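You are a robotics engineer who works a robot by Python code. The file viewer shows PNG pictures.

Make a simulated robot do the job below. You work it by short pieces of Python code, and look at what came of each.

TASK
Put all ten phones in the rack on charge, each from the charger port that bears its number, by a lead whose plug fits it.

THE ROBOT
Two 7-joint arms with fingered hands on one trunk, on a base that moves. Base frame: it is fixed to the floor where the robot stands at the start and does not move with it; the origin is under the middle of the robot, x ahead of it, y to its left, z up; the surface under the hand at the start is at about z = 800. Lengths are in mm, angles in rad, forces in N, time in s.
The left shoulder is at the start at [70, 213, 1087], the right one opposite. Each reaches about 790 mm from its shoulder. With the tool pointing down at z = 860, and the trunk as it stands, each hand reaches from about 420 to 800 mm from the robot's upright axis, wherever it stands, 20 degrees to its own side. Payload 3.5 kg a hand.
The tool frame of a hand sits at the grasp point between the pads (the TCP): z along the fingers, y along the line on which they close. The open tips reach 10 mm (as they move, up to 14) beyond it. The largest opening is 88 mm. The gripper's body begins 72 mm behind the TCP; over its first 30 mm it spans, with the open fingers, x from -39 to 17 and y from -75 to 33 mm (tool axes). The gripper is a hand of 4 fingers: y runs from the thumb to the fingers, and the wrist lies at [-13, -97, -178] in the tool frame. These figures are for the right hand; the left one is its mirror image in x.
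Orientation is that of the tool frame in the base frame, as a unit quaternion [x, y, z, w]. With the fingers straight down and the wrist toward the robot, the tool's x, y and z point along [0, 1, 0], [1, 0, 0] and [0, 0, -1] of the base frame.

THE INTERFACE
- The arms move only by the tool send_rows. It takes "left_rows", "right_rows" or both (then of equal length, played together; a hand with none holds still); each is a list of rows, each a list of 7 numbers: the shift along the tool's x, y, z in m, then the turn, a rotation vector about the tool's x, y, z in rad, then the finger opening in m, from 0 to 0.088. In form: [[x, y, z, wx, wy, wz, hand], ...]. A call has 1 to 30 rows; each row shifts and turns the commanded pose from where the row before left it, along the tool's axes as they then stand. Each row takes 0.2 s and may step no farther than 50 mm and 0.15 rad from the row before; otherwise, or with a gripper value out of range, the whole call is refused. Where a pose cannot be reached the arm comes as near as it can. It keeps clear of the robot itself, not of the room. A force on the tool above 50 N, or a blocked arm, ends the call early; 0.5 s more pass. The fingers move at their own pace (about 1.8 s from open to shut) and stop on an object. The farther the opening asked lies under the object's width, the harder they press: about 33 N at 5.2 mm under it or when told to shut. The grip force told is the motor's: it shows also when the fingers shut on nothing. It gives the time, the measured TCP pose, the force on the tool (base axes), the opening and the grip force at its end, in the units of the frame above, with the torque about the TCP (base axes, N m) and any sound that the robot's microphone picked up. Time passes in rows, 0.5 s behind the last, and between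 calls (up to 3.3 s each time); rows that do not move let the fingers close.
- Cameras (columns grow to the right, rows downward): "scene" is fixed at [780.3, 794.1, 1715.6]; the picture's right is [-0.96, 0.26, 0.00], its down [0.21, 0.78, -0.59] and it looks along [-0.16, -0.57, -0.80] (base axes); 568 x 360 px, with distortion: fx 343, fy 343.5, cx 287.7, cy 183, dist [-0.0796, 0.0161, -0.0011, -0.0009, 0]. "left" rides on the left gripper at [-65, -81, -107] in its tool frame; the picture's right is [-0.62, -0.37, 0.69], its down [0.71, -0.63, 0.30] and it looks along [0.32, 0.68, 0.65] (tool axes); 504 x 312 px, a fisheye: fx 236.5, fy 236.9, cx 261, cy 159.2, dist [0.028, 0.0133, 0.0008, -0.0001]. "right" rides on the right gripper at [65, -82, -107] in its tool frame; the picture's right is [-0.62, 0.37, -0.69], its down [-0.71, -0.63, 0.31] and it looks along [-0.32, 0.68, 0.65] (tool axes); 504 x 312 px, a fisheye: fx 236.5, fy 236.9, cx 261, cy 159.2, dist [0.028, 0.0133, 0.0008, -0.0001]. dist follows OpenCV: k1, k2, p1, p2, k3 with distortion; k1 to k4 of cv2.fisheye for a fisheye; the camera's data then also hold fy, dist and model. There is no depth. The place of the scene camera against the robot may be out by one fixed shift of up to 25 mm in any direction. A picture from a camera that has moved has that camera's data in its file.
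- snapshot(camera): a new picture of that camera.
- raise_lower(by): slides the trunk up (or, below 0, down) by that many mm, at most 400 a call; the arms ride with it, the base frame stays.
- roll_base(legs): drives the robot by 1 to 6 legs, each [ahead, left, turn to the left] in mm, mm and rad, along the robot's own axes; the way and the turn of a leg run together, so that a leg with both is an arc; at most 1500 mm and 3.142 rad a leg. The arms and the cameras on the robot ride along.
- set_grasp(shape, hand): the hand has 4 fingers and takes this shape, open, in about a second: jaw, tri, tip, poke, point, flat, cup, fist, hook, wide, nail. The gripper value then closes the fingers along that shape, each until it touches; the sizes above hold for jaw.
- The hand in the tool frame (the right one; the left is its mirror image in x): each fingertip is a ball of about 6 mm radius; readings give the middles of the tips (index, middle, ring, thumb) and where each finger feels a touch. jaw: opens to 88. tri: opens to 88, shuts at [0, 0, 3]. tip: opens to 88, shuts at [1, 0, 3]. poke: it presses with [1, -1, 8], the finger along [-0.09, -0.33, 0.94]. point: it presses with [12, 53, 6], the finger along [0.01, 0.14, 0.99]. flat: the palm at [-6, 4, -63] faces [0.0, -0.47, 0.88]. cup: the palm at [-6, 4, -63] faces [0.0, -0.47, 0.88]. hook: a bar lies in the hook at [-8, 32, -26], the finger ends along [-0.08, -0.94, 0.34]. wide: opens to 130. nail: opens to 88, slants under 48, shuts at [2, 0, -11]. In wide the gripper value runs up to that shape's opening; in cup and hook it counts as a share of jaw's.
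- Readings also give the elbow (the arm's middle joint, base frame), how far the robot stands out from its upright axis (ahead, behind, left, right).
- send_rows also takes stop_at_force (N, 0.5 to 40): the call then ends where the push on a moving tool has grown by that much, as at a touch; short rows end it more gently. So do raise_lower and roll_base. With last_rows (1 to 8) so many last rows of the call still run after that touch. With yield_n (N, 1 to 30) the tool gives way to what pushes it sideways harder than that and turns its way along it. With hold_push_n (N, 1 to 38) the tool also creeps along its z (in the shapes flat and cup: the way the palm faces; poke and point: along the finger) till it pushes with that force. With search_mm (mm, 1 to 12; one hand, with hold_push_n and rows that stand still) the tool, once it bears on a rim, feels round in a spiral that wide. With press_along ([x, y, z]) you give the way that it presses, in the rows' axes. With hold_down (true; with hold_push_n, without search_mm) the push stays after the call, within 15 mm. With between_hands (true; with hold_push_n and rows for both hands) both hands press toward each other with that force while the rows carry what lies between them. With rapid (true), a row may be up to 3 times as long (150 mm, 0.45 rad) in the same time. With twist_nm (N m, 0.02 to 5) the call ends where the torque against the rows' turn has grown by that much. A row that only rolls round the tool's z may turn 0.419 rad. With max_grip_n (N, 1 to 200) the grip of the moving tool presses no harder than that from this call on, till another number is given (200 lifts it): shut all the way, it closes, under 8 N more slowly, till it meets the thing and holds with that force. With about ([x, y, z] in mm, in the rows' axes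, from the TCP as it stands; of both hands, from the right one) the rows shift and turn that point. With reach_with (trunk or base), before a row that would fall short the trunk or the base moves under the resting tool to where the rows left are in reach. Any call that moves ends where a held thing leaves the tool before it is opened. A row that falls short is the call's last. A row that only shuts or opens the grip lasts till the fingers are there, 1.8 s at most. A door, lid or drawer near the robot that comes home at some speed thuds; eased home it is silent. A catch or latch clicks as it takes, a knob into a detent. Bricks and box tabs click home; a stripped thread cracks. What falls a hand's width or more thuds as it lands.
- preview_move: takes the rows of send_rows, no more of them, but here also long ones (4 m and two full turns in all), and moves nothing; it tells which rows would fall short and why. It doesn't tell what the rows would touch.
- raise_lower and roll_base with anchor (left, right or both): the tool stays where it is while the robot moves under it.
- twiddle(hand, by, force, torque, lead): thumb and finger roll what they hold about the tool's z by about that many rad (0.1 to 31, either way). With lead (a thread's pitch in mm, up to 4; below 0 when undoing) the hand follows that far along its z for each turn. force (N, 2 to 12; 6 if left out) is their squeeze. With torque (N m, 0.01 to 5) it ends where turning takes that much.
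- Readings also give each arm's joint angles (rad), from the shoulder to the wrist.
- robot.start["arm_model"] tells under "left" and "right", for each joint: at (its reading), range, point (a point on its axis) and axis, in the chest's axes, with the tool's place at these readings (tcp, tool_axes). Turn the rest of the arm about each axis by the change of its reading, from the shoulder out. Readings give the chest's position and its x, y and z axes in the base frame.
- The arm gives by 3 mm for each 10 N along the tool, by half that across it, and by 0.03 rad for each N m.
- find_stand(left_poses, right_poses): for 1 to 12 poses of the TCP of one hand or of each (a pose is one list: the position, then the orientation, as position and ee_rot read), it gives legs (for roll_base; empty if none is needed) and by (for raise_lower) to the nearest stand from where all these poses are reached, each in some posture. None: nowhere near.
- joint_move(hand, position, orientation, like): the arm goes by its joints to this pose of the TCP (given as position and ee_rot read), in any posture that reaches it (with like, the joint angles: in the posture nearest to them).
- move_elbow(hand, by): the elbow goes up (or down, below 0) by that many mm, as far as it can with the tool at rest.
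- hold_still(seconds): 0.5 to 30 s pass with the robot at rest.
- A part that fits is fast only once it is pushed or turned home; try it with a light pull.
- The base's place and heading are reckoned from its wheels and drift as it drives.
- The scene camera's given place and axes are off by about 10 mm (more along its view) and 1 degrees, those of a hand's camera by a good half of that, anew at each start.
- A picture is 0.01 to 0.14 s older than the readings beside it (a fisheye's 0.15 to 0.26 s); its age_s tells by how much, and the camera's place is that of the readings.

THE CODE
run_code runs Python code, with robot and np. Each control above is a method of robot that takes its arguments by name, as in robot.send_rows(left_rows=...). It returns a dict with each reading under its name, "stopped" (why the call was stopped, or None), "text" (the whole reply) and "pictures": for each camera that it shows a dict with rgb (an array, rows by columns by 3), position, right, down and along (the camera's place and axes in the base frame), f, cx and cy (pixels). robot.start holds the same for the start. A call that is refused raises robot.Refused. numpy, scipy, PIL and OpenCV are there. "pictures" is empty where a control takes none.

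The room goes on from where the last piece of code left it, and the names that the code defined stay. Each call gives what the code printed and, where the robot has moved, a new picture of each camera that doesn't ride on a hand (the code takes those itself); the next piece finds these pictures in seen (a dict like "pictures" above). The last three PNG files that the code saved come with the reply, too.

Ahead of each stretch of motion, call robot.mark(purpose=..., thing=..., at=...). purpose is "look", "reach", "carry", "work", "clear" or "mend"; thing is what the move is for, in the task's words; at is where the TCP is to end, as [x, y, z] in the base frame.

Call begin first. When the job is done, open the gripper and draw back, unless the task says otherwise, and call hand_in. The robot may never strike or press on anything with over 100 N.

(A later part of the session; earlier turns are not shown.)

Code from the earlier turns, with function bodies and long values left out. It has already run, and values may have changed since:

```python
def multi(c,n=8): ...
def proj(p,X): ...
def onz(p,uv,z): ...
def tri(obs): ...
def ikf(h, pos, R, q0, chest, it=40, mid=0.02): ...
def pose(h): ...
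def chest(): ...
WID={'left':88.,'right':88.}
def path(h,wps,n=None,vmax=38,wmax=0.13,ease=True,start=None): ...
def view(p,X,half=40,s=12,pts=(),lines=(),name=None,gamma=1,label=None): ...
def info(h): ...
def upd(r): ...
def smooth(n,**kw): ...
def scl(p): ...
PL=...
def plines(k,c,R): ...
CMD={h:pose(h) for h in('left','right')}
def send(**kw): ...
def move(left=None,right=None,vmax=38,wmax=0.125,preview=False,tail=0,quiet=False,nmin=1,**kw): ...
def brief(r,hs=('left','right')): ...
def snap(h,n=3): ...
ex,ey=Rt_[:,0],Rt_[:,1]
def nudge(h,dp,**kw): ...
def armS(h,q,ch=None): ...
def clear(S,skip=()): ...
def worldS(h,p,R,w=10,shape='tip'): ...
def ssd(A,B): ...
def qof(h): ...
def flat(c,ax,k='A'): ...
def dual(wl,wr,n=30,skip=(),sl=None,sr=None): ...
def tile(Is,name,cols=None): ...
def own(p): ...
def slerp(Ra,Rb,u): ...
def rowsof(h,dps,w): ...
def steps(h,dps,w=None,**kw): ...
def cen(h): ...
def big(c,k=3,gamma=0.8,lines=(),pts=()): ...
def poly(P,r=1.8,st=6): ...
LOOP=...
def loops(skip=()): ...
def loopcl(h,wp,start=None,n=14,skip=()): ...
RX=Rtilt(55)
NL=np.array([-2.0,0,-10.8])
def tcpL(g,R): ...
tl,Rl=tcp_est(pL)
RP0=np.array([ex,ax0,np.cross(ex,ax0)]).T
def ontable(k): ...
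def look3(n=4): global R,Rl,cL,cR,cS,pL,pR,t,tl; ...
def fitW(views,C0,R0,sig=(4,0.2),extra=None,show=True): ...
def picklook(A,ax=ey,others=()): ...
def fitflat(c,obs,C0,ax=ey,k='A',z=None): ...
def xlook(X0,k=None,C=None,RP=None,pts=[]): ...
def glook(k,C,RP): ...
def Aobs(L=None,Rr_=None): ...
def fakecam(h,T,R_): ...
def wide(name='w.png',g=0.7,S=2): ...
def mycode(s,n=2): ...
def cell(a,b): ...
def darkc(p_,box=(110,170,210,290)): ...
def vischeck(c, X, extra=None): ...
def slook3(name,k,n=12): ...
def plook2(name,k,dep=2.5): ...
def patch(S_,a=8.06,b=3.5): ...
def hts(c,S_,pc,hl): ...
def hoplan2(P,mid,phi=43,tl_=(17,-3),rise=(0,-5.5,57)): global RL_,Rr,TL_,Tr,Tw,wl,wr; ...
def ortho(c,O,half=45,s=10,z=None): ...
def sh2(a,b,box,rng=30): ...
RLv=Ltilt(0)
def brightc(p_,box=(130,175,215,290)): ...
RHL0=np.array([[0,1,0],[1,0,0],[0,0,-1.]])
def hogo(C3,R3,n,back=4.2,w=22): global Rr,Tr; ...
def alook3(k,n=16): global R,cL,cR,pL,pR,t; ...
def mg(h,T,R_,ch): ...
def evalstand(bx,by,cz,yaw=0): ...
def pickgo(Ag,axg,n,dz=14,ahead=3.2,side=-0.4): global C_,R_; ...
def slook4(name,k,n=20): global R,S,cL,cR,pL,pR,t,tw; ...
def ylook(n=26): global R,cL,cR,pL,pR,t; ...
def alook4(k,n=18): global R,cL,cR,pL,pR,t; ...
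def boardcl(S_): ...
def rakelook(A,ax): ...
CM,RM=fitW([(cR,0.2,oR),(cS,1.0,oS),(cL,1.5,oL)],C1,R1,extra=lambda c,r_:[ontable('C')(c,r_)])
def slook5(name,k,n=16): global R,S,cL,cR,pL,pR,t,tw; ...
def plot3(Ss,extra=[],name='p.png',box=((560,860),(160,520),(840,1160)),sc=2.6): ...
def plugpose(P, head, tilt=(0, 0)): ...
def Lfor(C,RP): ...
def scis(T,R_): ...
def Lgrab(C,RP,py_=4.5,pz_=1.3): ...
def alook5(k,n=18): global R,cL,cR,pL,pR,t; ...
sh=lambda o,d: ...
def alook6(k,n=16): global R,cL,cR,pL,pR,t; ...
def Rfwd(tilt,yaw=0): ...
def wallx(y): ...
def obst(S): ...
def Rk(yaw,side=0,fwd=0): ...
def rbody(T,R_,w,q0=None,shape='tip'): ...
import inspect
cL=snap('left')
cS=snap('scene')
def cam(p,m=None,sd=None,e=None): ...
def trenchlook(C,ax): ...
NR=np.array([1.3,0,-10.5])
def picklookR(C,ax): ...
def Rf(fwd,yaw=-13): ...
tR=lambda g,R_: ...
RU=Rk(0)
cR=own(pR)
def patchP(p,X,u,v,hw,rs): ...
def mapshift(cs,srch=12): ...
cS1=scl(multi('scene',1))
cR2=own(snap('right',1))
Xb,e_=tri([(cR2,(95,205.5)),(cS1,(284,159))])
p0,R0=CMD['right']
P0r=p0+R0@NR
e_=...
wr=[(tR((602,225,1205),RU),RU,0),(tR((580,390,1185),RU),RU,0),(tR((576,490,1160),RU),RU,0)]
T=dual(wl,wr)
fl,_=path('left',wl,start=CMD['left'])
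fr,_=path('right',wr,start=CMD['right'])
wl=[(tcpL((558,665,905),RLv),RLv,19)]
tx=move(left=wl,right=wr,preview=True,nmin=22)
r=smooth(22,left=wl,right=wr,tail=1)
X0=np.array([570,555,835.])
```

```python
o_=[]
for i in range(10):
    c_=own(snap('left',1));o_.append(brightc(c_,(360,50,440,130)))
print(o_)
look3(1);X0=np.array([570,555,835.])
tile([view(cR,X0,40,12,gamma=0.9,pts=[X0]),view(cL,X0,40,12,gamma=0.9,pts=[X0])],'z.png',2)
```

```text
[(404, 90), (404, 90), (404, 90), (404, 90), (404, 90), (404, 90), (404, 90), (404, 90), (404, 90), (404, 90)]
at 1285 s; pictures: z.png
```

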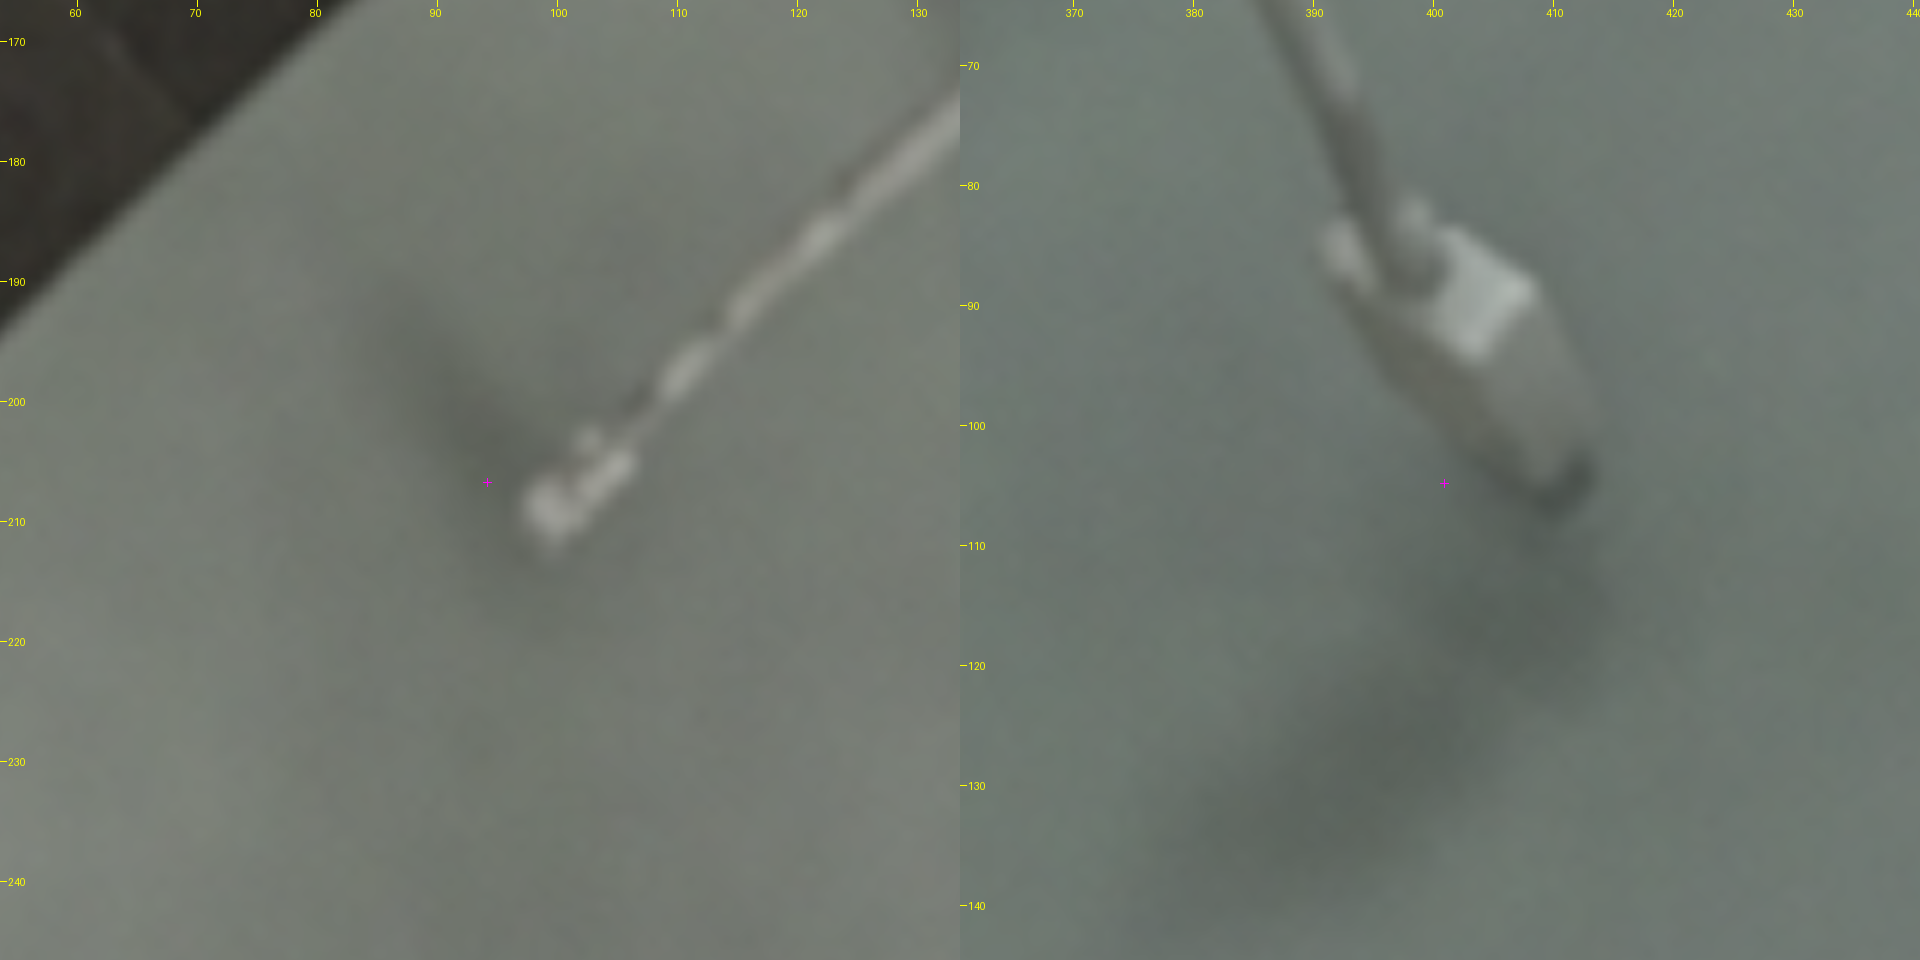

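```python
Xb,e_=tri([(cR,(101.6,206.5)),(cL,(399,87))]);print(Xb,e_,PL['A'])
p0,R0=CMD['right'];P0r=pose('right')[0]+R0@NR
zt=P0r[2]-(Xb[2]-(2*PL['A']['b'][1]+PL['A']['m'][1])-800);print(P0r,zt)
o_=p0+R0@NR-P0r
y0=P0r[1]
wp=[(576,y0-1,zt+3),(576,y0-8,zt-4),(575,y0-34,zt-11),(574,y0-78,zt-34),(573,y0-150,zt-118),(571,y0-232,zt-245),(570,y0-280,842),(569,y0-296,817)]
wr=[(tR(np.array(a)+o_,RU),RU,0) for a in wp]
pl0,Rl0=CMD['left']
wl=[(pl0+[0,-2,0],RLv,19),(tcpL((566,640,900),RLv),RLv,19),(tcpL((570,560,872),RLv),RLv,19)]
T=dual(wl,wr,skip=('table',));print(loopcl('right',wr));print(wp)
tx=move(left=wl,right=wr,preview=True,nmin=26)
```

```text
[577.12 545.69 843.18] [array([0. , 0.2]), array([-0.3,  0.1])] {'b': (7.5, 9.3, 3.5), 'm': (6, 9.2, 2.25)}
[ 576.55  487.8  1159.4 ] 1144.0247176148623
mutual 105 at 1; dist [312. 306. 314. 311. 310. 311. 314. 321. 334. 354. 373.]
  left clear 83.3 ('charger', 1.0) ikerr 0.0 margin 0.18 [2.25 0.01 0.25 2.25 0.29 0.62 0.14]
  right clear 71.5 ('charger', 0.9) ikerr 0.0 margin 0.23 [ 1.93  0.67  0.5   2.15  0.47  0.78 -0.4 ]
[166, 148, 145, 134, 111, 94, 83, 80, 89, 103, 118, 123, 134, 146]
[(576, np.float64(486.799011475305), np.float64(1147.0247176148623)), (576, np.float64(479.799011475305), np.float64(1140.0247176148623)), (575, np.float64(453.799011475305), np.float64(1133.0247176148623)), (574, np.float64(409.799011475305), np.float64(1110.0247176148623)), (573, np.float64(337.799011475305), np.float64(1026.0247176148623)), (571, np.float64(255.799011475305), np.float64(899.0247176148623)), (570, np.float64(207.799011475305), 842), (569, np.float64(191.799011475305), 817)]
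26 every row is in reach
left fingertips at the last pose, as now bent (base frame): [[586.0, 559.0, 870.0], [567.0, 569.0, 900.0], [565.0, 583.0, 907.0], [554.0, 561.0, 871.0]]
right fingertips at the last pose, as now bent (base frame): [[578.0, 194.0, 815.0], [567.0, 184.0, 854.0], [565.0, 170.0, 860.0], [558.0, 193.0, 816.0]]
at 1285 s; pictures: scene
```

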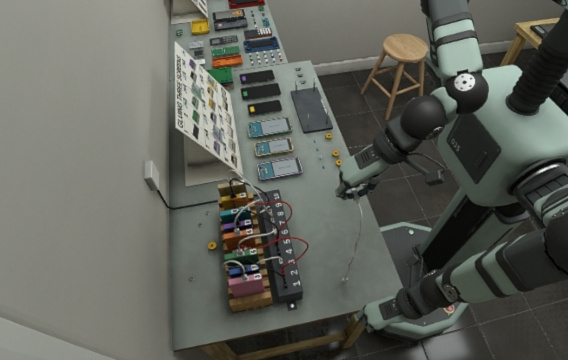

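```python
wp[-2]=(570,y0-283,842);wp[-1]=(569,y0-301,815)
wr=[(tR(np.array(a)+o_,RU),RU,0) for a in wp]
robot.mark(purpose='carry',thing='last lead, laid out on the bench',at=[569,186,796])
r=smooth(27,left=wl,right=wr);print(r.get('heard'))
r=nudge('right',[0,0,-10],stop_at_force=1.5);print(r.get('heard'));info('right')
look3(6);A0=np.array([577,528,803.5])
tile([view(cL,A0,36,13,gamma=0.8,lines=plines('A',*flat(A0,ey))),big(cR,2),view(cS,(320,220),70,6.7,gamma=0.8)],'z.png',2)
```

```text
t 1291.4 stopped=None
 left p=[569.7, 562.8, 861.1] F=[0.7, 0.5, 0.7] w=20.1 g=0.1 q=[ 2.26 -0.    0.26  2.27  0.3   0.64  0.17]
 right p=[568.6, 184.6, 803.8] F=[0.2, 0.0, -0.3] w=6.8 g=7.1 q=[ 1.93  0.72  0.5   2.16  0.45  0.78 -0.45]
   touch [[1.5, 4.3, -8.5], None, None, [1.8, -8.2, -10.1]]
  err left [-0.4  0.8 -0.1] [ 0.2 -0.4  0.3]
  err right [ 0.2 -3.1 -1.3] [-0.1 -0.1  0.1]
None
t 1292.6 stopped=stopped in row 1 (right hand): the force on the tool changed by as much as was asked; the commanded pose now lies on the row's line, as far along as the tool got
 right p=[570.2, 184.7, 795.3] F=[-0.1, -0.1, 0.9] w=6.6 g=6.8 q=[ 1.91  0.71  0.49  2.14  0.42  0.79 -0.48]
   touch [[1.4, 4.1, -8.6], None, None, [2.2, -8.1, -10.3]]
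  err right [ 1.8 -3.   0.2] [-0.1 -0.1  0.1]
None
  tips [[3.0, 7.4, -10.7], [1.9, -12.3, -11.5]] mid [567.8 187.3 806.4] touch [[1.4, 4.1, -8.6], None, None, [2.2, -8.1, -10.3]]
at 1293 s; pictures: scene, z.png
```

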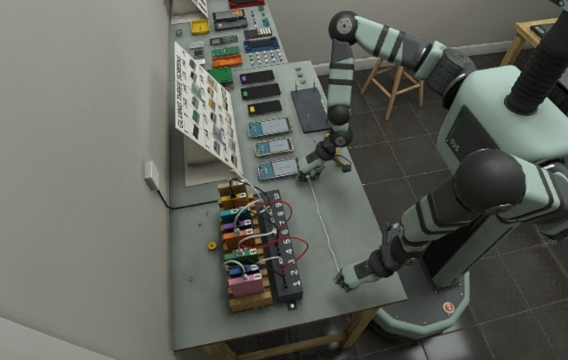

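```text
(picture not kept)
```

```python
A10,ax10=fitflat(cL,Aobs({'+b+':(334,171),'-b+':(345.5,183),'+f+':(318.3,187.3),'-f+':(328.5,200)}),np.array([577,537,803.5]))
HV=tcpL(np.r_[(A10+3.2*ey-0.8*ex)[:2],824],RLv)
robot.mark(purpose='clear',thing='small plug of the last lead',at=[565,200,940])
r=send(right_rows=rowsof('right',[[0,0,0.3],[0,0,0.3],[0,0,1]],19));print(r.get('heard'),r['right_width'])
p0,R0=CMD['right']
wr=[(p0+[0,0,14],R0,19),(p0+[-1,2,55],slerp(R0,RX,.15),19),(np.array([565,200,940.]),RX,20)]
wl=[(HV+[0,3,14],RLv,19),(HV,RLv,19)]
T=dual(wl,wr,skip=('table',))
robot.mark(purpose='reach',thing='large plug of the last lead (for phone 10)',at=(HV-[0,0,18]).round().tolist())
r=smooth(12,left=wl,right=wr);print(r.get('heard'))
r=upd(robot.set_grasp(shape='tip',hand='right'));WID['right']=88;print(r['right_shape'] if 'right_shape' in r else r['text'][:200])
look3(6);picklook(A10,ax10)
```

```text
C [577.4 536.8 803.5] yaw 2.4 res [-0.   0.5 -1.1  0.2  1.  -0.1  0.3 -0.6]
None 19.4
mutual 209 at 2; dist [383. 375. 370. 367. 364. 362. 360. 360. 360. 362. 365.]
  left clear 70.8 ('charger', 0.8) ikerr 0.0 margin 0.26 [ 2.08 -0.07  0.27  2.13  0.33  0.67  0.21]
  right clear 78.4 ('charger', 0.0) ikerr 0.0 margin 0.27 [ 2.25  1.49  0.41  2.15  0.07 -0.08 -0.68]
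t 1298.2 stopped=None
 left p=[576.0, 541.8, 811.9] F=[1.0, -0.3, -0.4] w=20.1 g=0.2 q=[ 2.08 -0.08  0.27  2.14  0.34  0.68  0.23]
 right p=[565.2, 200.7, 939.3] F=[0.0, 0.8, -0.4] w=19.4 g=0.1 q=[ 2.3   1.5   0.38  2.17  0.08 -0.07 -0.69]
  err left [-0.8 -0.2 -1.3] [ 0.3 -0.3 -0. ]
  err right [ 0.2  0.7 -0.7] [-0.  -0.2  0. ]
None
tip
tips [array([592.7, 539.4, 822.1]), array([560.7, 542. , 822.7])]
at 1299 s; pictures: scene, z.png
```

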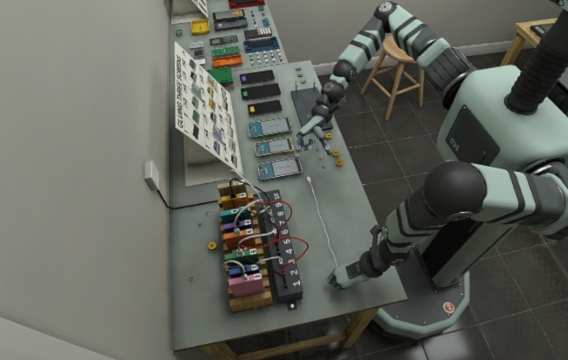

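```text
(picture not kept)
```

```python
Ag,axg=fitflat(cL,Aobs({'+b+':(286.6,180),'-b+':(297.3,196.7),'-b-':(302.9,197.6),'+f+':(268.8,199.2)}),A10)
pickgo(Ag,axg,10,dz=12)
```

```text
C [577.  536.1 803.5] yaw 1.7 res [-0.   0.6 -0.5 -0.7 -0.2  0.4  0.8 -0.3]
pinch in plug [-0.9  4.3 19. ]
yaw 1.7
[ 0.51 -1.06  0.  ]
t 1301.4 stopped=stopped in row 1 (left hand): the force on the tool changed by as much as was asked; the commanded pose now lies on the row's line, as far along as the tool got
 left p=[578.4, 539.8, 796.0] F=[0.4, -0.7, 0.7] w=19.5 g=0.0 q=[ 2.02 -0.09  0.27  2.1   0.36  0.7   0.26]
   touch [[-5.2, 13.4, -3.9], None, None, None]
  err left [ 1.2 -1.2  3.8] [ 0.3 -0.2 -0.1]
  tips [[-1.8, 16.1, -10.1], [-1.0, -16.0, -10.9]] mid [578.4 538.3 806.5] touch [[-5.2, 13.4, -3.9], None, None, None]
[578.4, 539.8, 796.0] stopped in row 1 (left hand): the force on the tool changed by as much as was asked; the commanded pose now lies on the row's line, as far along as the tool got
tips [array([593.3, 537.5, 805.9]), array([561.2, 539. , 806.6])]
at 1301 s; pictures: scene, z.png
```

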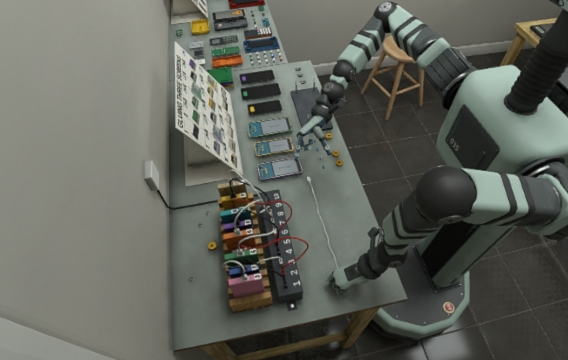

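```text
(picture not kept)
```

```python
r=send(left_rows=rowsof('left',[[0,0.9,0]]+[[0,0,0]]*4,0),hold_push_n=3,max_grip_n=6);brief(r,['left']);info('left')
if r['left_width']>8:
    robot.mark(purpose='carry',thing='last lead (for phone 10), by its large plug',at=[578,540,816])
    r=steps('left',[[0,0,4],[0,0,8],[0,-1,8],[0,0,0],[0,0,0],[0,0,0]],0,max_grip_n=7)
cHL=np.array([-4.6,-0.8,-7.6]);RHL=RHL0.copy()
look3(6);tile([view(cL,(262,195),40,12,gamma=0.7,lines=plines('A',tl+Rl@cHL,Rl@RHL)),big(cR,2)],'z.png',2)
```

```text
t 1303.0 stopped=None
 left p=[577.7, 541.0, 794.9] F=[-0.11, -0.05, 2.04] w=13.2 g=6.4 q=[ 2.02 -0.1   0.27  2.09  0.37  0.7   0.28]
   touch [[-0.9, 7.3, -7.6], None, None, [-1.8, -8.7, -11.4]]
  tips [[-1.4, 10.9, -11.1], [-2.9, -14.0, -12.6]] mid [576.1 538.8 806.7] touch [[-0.9, 7.3, -7.6], None, None, [-1.8, -8.7, -11.4]]
t 1304.6 stopped=None
 left p=[576.9, 540.1, 813.5] F=[0.2, -0.01, -0.02] w=12.1 g=6.7 q=[ 2.09 -0.09  0.29  2.14  0.38  0.67  0.29]
   touch [[-1.0, 6.8, -9.3], None, None, [-1.2, -9.2, -9.5]]
  tips [[-3.9, 11.1, -9.5], [-1.5, -13.7, -11.4]] mid [575.5 537.3 823.9] touch [[-1.0, 6.8, -9.3], None, None, [-1.2, -9.2, -9.5]]
at 1305 s; pictures: scene, z.png
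```

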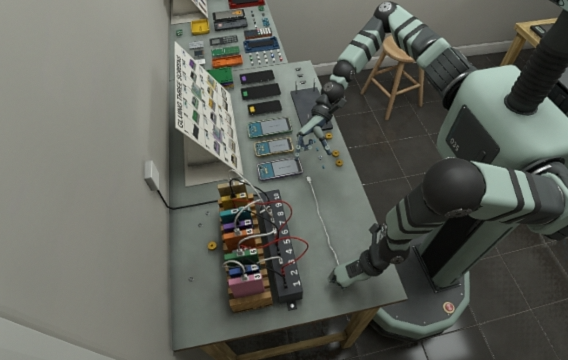

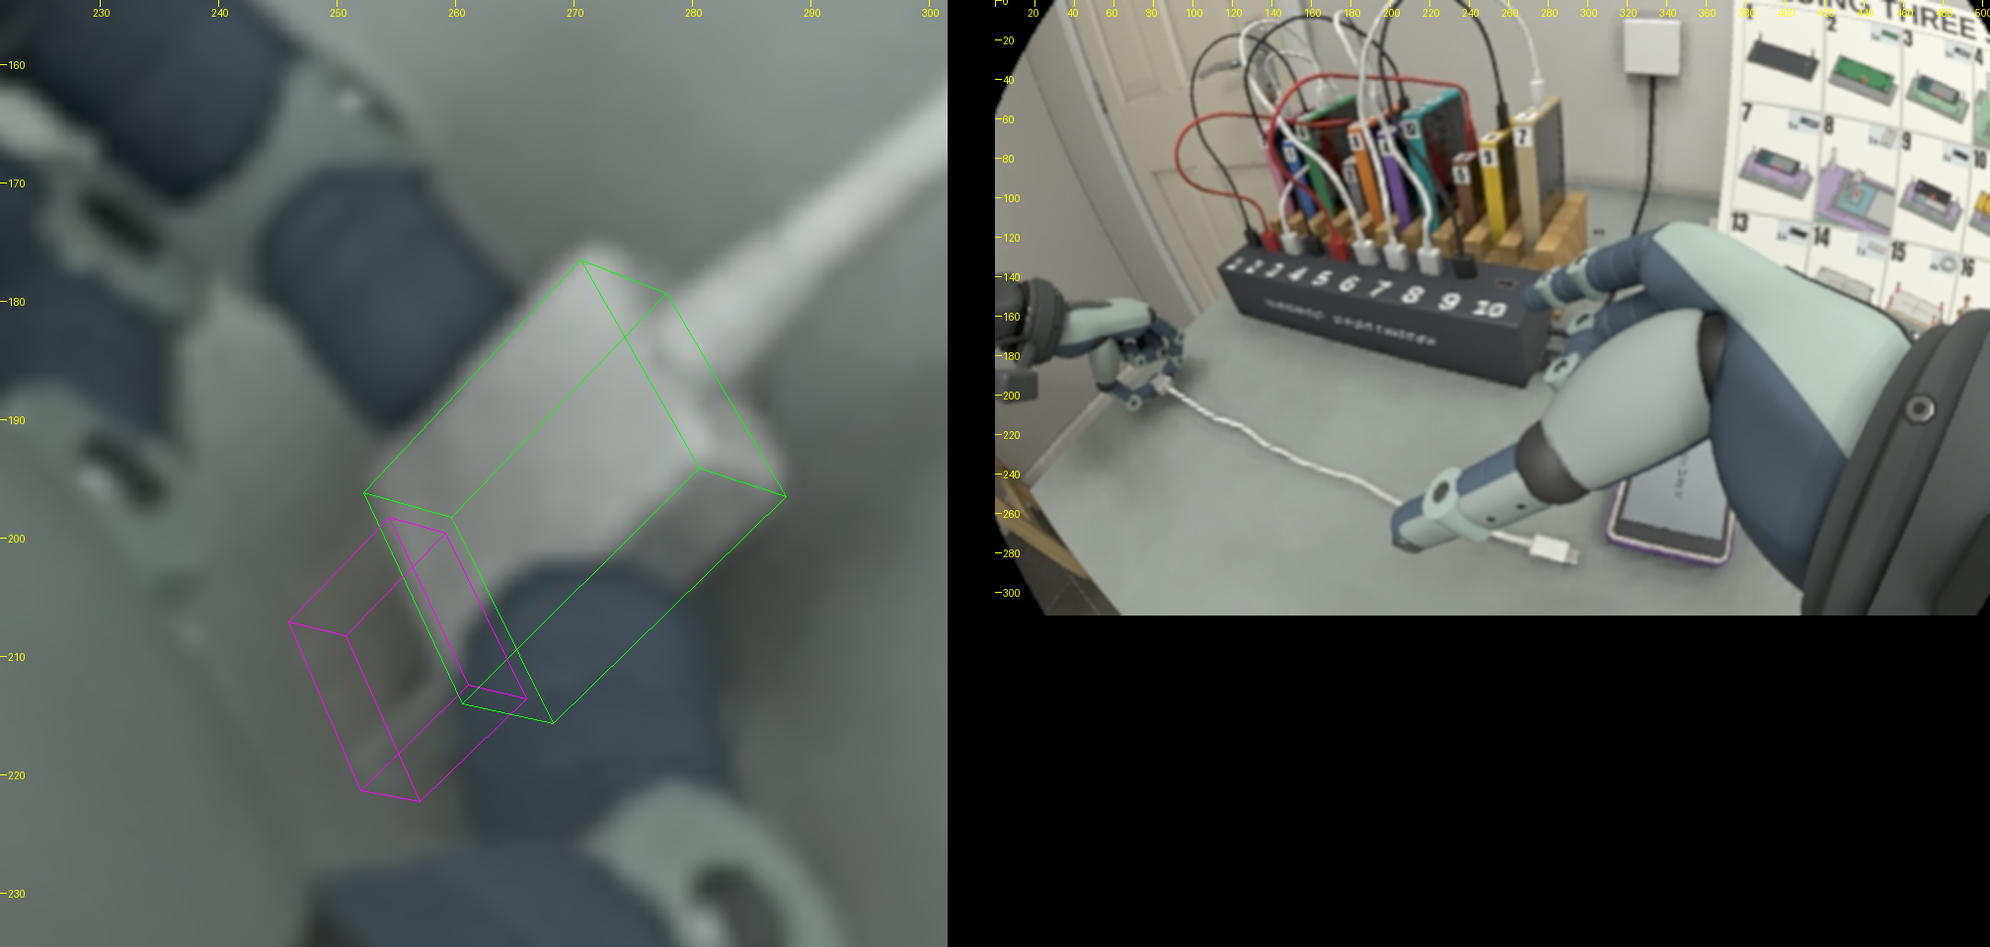

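```python
wl=[(tcpL([574,522,900],RLv),RLv,0),(tcpL([569,470,1040],RLv),RLv,0),(tcpL([565,412,1140],RLv),RLv,0),(tcpL([564,402,1170],RLv),RLv,0)]
wr=[(CMD['right'][0]+[0,-1,-2],RX,20)]
dual(wl,wr,skip=('table',));print(loopcl('left',wl))
robot.mark(purpose='carry',thing='last lead (for phone 10), by its large plug',at=wl[-1][0].round().tolist())
r=smooth(22,left=wl,right=wr,tail=1);info('left');print(r.get('heard'))
```

```text
mutual 228 at 23; dist [363. 344. 329. 312. 300. 291. 287. 282. 282. 286.]
  left clear 72.6 ('charger', 0.0) ikerr 9.0 margin 0.02 [ 2.95 -0.06  0.75  2.02  0.51 -0.36  0.37]
  right clear 96.8 ('charger', 0.0) ikerr 0.0 margin 0.36 [ 2.28  1.47  0.37  2.15  0.05 -0.08 -0.68]
[103, 87, 72, 63, 60, 61, 69, 79, 93, 110, 128, 150, 168, 188]
t 1309.5 stopped=None
 left p=[562.1, 406.4, 1158.3] F=[-0.5, 0.8, 0.7] w=12.0 g=7.3 q=[ 2.76  0.11  1.11  1.9   1.   -0.39  0.18]
   touch [[-1.2, 7.2, -9.6], None, None, [-1.9, -9.4, -9.4]]
 right p=[563.9, 200.2, 938.0] F=[0.1, 0.4, 0.0] w=20.6 g=0.1 q=[ 2.29  1.5   0.38  2.16  0.08 -0.08 -0.69]
  err left [-2.   2.4 -0.9] [-0.1  0.2 -0.2]
  err right [-1.1  1.2  0. ] [-0.1 -0.1  0.1]
  tips [[-1.8, 11.1, -10.7], [-3.0, -12.3, -12.7]] mid [ 561.4  404.  1170. ] touch [[-1.2, 7.2, -9.6], None, None, [-1.9, -9.4, -9.4]]
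None
at 1310 s; pictures: scene
```

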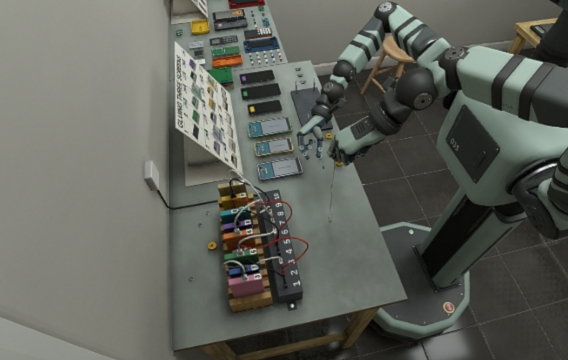

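```python
out=[]
for i in range(10):
    p_=snap('right',1);out.append(brightc(p_,(110,160,215,260)))
print(out)
look3(3);info('left')
X0=np.array([562,335,838.])
tile([view(cR,X0,40,12,gamma=0.9,pts=[X0]),view(cS,X0,30,16,gamma=0.9,pts=[X0]),view(cL,X0,40,12,gamma=0.9,pts=[X0])],'z.png',2)
```

```text
[(141, 222), (140, 222), (140, 222), (141, 222), (140, 222), (141, 222), (141, 222), (141, 222), (141, 222), (141, 222)]
  tips [[-1.8, 11.1, -10.7], [-3.0, -12.3, -12.7]] mid [ 561.4  404.  1170. ] touch [[-1.2, 7.2, -9.6], None, None, [-1.9, -9.4, -9.4]]
at 1312 s; pictures: z.png
```

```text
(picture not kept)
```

```python
cS=scl(multi('scene',6))
X,e=tri([(cR,(143.1,224.2)),(cS,(327.0,210.8))]);print(X,e)
pl0,Rl0=CMD['left'];P0=pl0+Rl0@NL;print(P0)
zt=P0[2]-(X[2]-815.5);xx=P0[0]
wl=[(tcpL([xx,P0[1]+2,zt+8],RLv),RLv,0),(tcpL([xx,P0[1]-3,zt-2.5],RLv),RLv,0),(tcpL([xx,P0[1]-29,zt-7.5],RLv),RLv,0),(tcpL([xx,P0[1]-72,zt-22.5],RLv),RLv,0)]
wr=[(np.array([X[0],X[1]-72,852.]),RX,20)]
print([w[0].round() for w in wl]);dual(wl,wr)
assert 835<X[2]<850
robot.mark(purpose='reach',thing='small plug of the last lead (for phone 10)',at=[round(X[0]),round(X[1]-7),817])
r=smooth(15,left=wl,right=wr,tail=3);info('left')
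look3(6);X0=np.array([X[0]-1,X[1]-2,812.]);xlook(X0)
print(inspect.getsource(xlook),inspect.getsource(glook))
```

```text
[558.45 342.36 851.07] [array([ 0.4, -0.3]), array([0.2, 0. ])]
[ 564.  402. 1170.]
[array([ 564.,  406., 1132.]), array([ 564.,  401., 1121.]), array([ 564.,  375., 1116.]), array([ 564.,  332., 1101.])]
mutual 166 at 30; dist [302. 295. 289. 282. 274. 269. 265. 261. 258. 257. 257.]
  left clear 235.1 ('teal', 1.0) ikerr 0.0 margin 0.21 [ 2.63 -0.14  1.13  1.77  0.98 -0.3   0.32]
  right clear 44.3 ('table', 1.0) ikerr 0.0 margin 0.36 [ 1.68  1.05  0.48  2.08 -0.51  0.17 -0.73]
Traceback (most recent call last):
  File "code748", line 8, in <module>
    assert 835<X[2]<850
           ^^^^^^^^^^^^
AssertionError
at 1312 s; pictures: none, as the robot has not moved
```

```python
print(tri([(cR,(141,221)),(cL,(418.3,205.6))]));print(tri([(cR,(141,221)),(cS,(327.3,208.3))]));print(tri([(cR,(141,221)),(cS,(327.3,208.3)),(cL,(418.3,205.6))]))
print(np.stack([proj(cR,X+e_)-proj(cR,X) for e_ in np.eye(3)],1),np.stack([proj(cS,X+e_)-proj(cS,X) for e_ in np.eye(3)],1))
```

```text
(array([557.37, 340.91, 858.63]), [array([-0.1,  0.1]), array([-0. , -0.1])])
(array([557.4 , 339.41, 859.95]), [array([ 0.3, -0.2]), array([0.2, 0. ])])
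(array([557.33, 340.07, 859.81]), [array([-0. , -0.3]), array([0.2, 0.2]), array([ 0.2, -0.5])])
[[ 0.48 -0.59 -0.37]
 [-0.66 -0.25 -0.51]] [[-0.33  0.11  0.03]
 [ 0.07  0.29 -0.18]]
at 1312 s; pictures: none, as the robot has not moved
```

```python
robot.mark(purpose='reach',thing='small plug of the last lead (for phone 10)',at=[round(X[0]),round(X[1]-7),817])
r=smooth(15,left=wl,right=wr,tail=3);info('left')
look3(6);X0=np.array([X[0]-1,X[1]-2,812.]);xlook(X0)
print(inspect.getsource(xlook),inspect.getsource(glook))
```

```text
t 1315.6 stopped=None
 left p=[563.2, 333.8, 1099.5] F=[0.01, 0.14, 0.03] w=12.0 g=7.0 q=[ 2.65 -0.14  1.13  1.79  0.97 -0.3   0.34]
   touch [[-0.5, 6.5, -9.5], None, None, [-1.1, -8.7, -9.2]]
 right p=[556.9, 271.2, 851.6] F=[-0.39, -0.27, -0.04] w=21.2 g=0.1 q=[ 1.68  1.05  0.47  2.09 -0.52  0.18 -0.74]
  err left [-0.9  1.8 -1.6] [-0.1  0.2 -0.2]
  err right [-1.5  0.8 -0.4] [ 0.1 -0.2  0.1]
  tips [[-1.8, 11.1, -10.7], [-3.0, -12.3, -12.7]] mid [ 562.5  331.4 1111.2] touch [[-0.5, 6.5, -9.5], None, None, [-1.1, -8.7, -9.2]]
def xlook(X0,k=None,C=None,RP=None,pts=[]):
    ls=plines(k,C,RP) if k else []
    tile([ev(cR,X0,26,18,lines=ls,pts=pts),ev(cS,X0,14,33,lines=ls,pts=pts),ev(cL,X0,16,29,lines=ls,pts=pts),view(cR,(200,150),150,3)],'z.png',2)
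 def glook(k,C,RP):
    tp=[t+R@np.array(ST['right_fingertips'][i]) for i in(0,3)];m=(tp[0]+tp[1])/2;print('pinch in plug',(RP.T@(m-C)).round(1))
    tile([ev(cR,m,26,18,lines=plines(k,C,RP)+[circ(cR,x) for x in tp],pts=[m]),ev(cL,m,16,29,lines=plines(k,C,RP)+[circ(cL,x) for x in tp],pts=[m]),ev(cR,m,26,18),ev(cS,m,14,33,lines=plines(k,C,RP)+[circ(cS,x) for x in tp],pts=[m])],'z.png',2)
at 1316 s; pictures: scene, z.png
```

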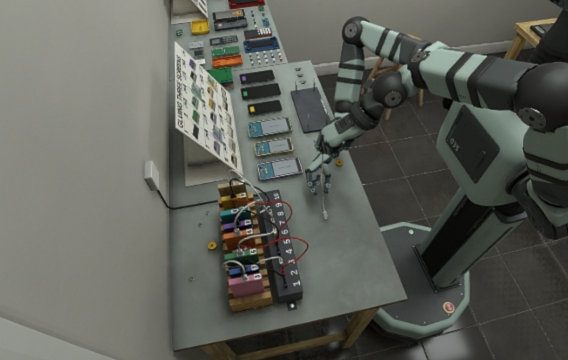

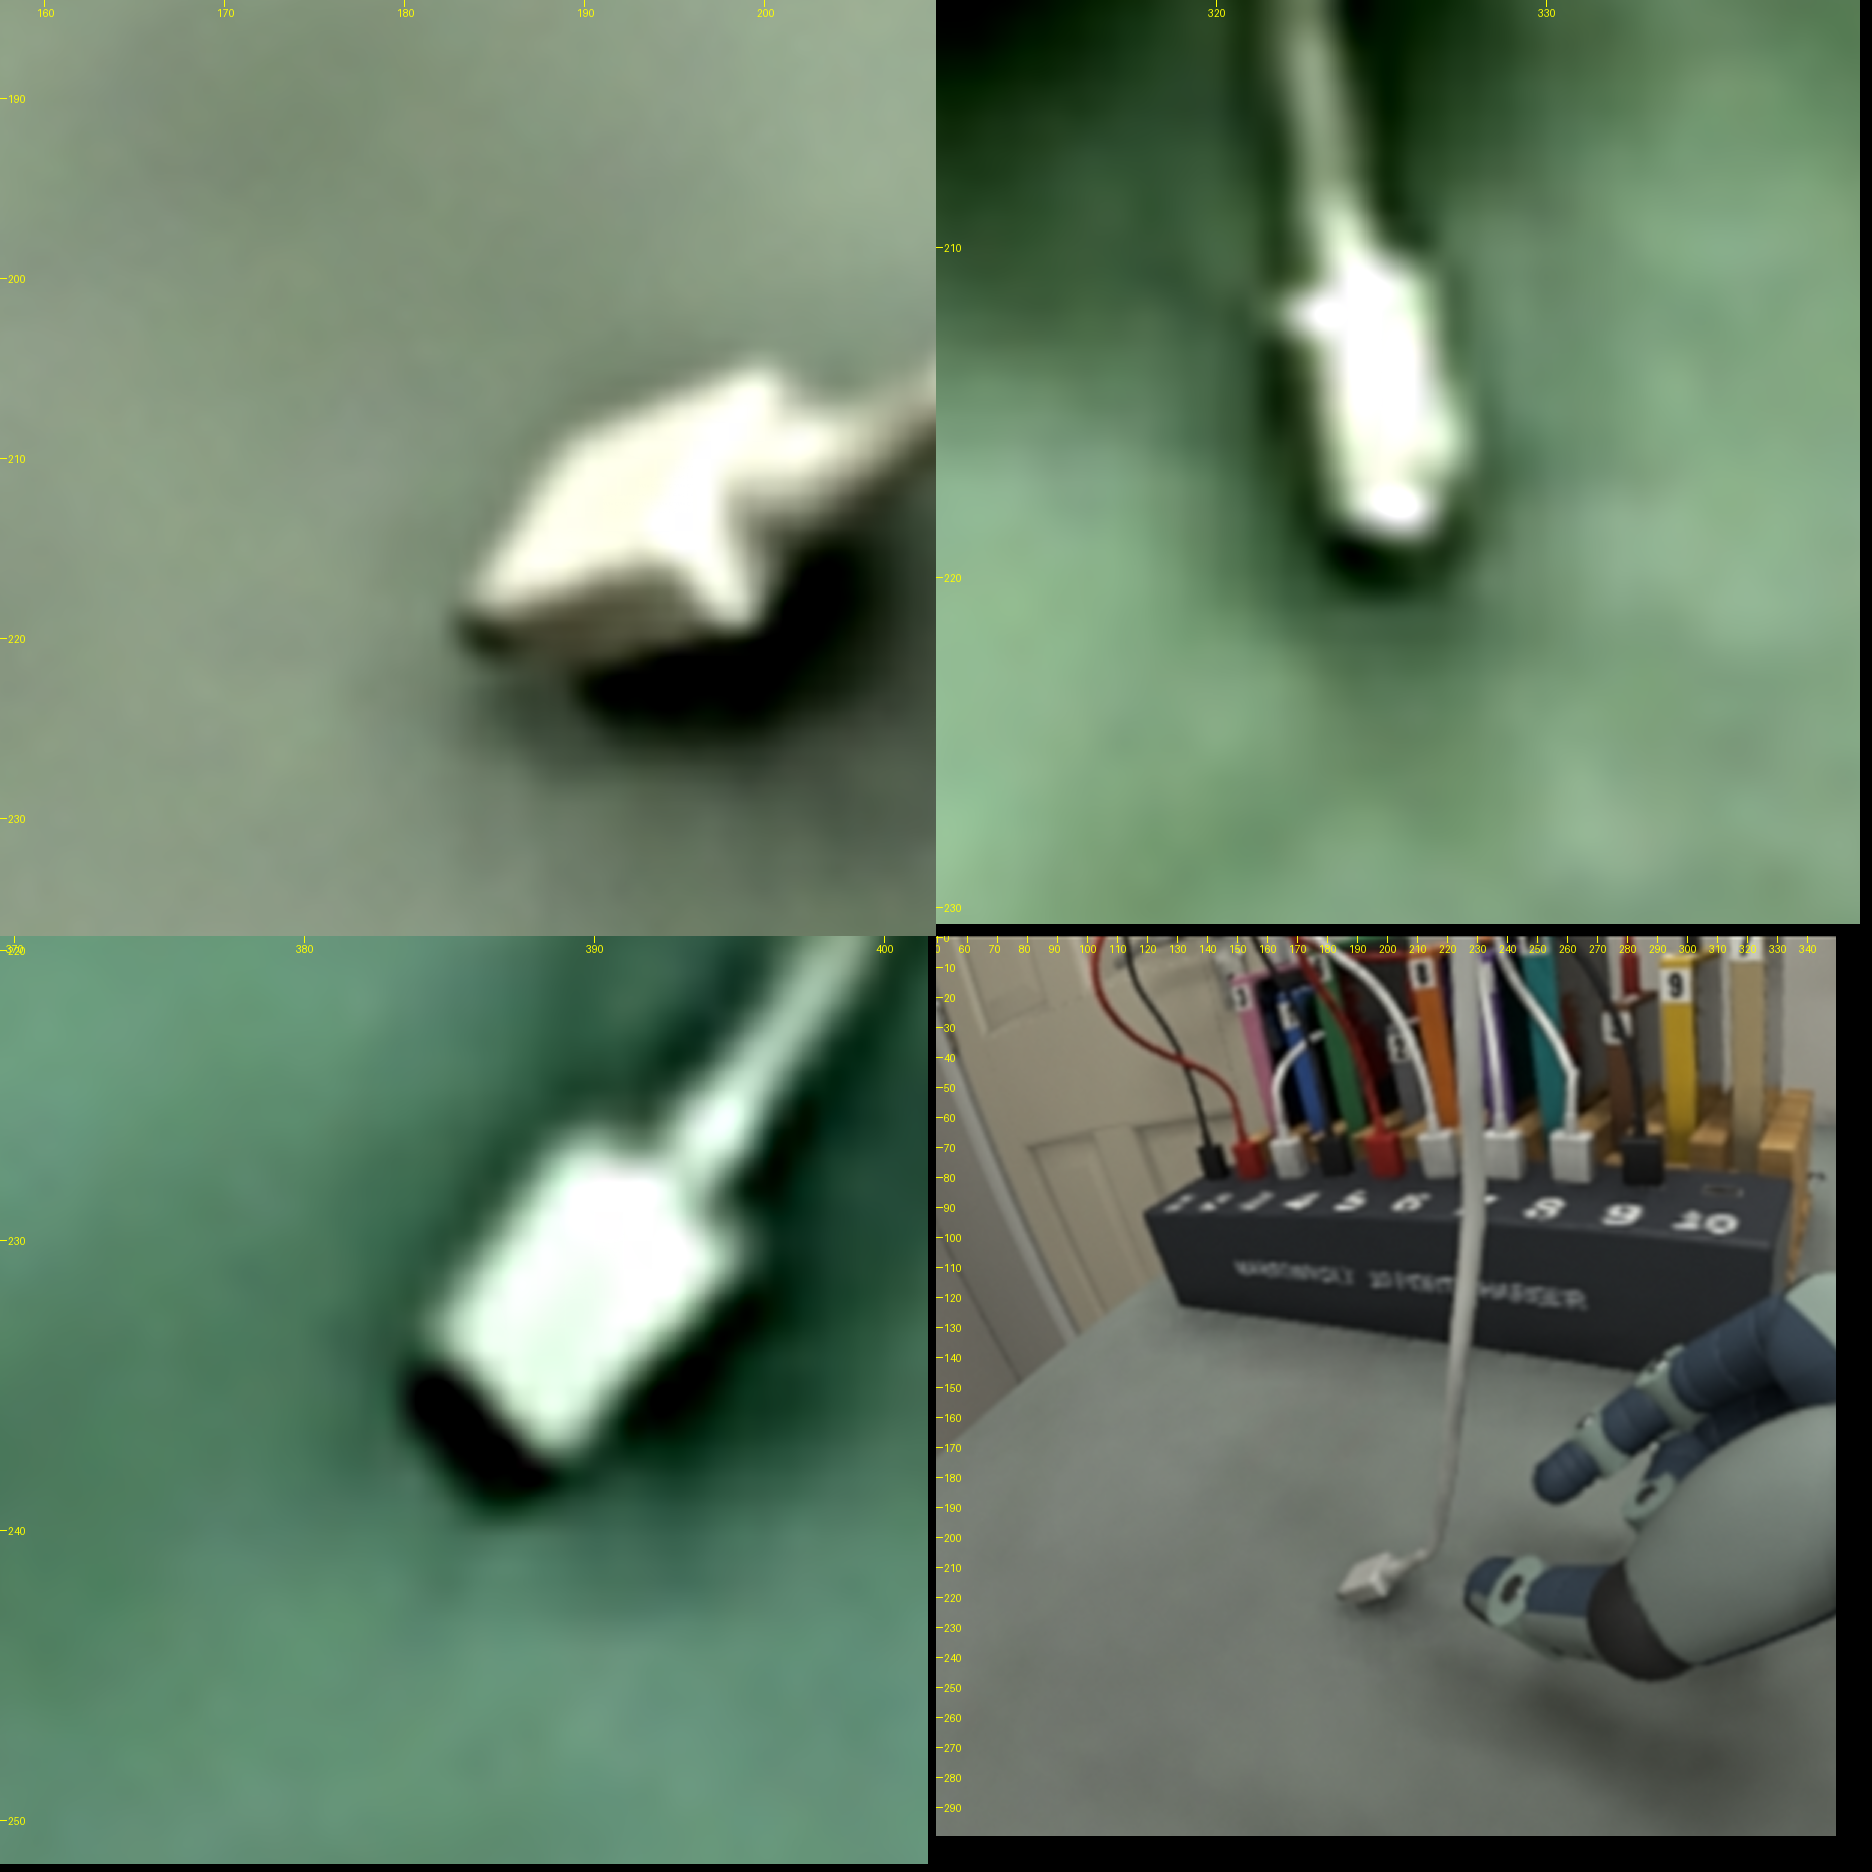

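```python
cx_,cy_,cz_=5.6,9.0,3.0
oR=[((cx_,-cy_,cz_),(200.5,204.9)),((-cx_,-cy_,cz_),(194.3,215.2)),((-cx_,-cy_,-cz_),(199.4,219.4)),((-cx_,cy_,cz_),(183.7,218.3)),((cx_,cy_,cz_),(188.9,208.9))]
oS=[((cx_,-cy_,cz_),(322.4,211.3)),((-cx_,-cy_,cz_),(326.3,210.6)),((cx_,cy_,cz_),(323.5,217)),((-cx_,cy_,cz_),(327.5,216.3)),((0,15.7,1),(325.8,218.8))]
oL=[((cx_,-cy_,cz_),(389.6,226.1)),((cx_,cy_,cz_),(384.2,233.2)),((-cx_,cy_,cz_),(388.7,237.8)),((-cx_,-cy_,cz_),(395.0,230.3))]
C1,R1=fitW([(cR,0.2,oR),(cS,1.0,oS),(cL,1.5,oL)],np.array([558,342,809.]),RP0,extra=lambda c,r_:[ontable('C')(c,r_)]);print(C1,R1[:,1],R1[:,0])
C1,R1=fitW([(cR,0.2,oR),(cS,1.0,oS),(cL,1.5,oL)],C1,R1,extra=lambda c,r_:[ontable('C')(c,r_)]);print(C1,R1[:,1],R1[:,0],np.degrees(np.arcsin(-R1[2,1])))
print('previous',CM,RM[:,1],np.degrees(np.arcsin(-RM[2,1])))
xlook(C1,'C',C1,R1)
```

```text
res [-0.3  0.   0.2  0.   0.2  0.2 -0.3 -0.   0.2 -0.3  0.   0.1 -0.4 -0.1  0.4  0.2 -0.1 -0.   0.2  0.1 -0.  -0.   0.5 -0.3  0.3 -0.2 -0.9  0.6] offs [ 0.   0.  -0.1 -1.   0.7 -0.5] 
 d(local) [ 1.4 -7.8 -7.2] rot(local) [11.8 -3.7  3.6]
[558.99 331.31 809.44] [-0.04  0.84 -0.55] [1.   0.05 0.01]
res [-0.2  0.   0.2  0.1  0.2  0.2 -0.3  0.   0.2 -0.3  0.   0.1 -0.4 -0.1  0.4  0.2 -0.1 -0.   0.2  0.1 -0.  -0.   0.5 -0.3  0.3 -0.2 -0.8  0.6] offs [-0.  -0.  -0.1 -1.   0.6 -0.5] 
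 d(local) [-0.1 -0.3  0.1] rot(local) [-0.1 -0.1 -0. ]
[558.86 331.1  809.65] [-0.04  0.84 -0.55] [1.   0.05 0.01] 33.27553623691639
previous [553.42 313.73 813.  ] [ 0.01  0.65 -0.76] 49.24867231945577
at 1316 s; pictures: z.png
```

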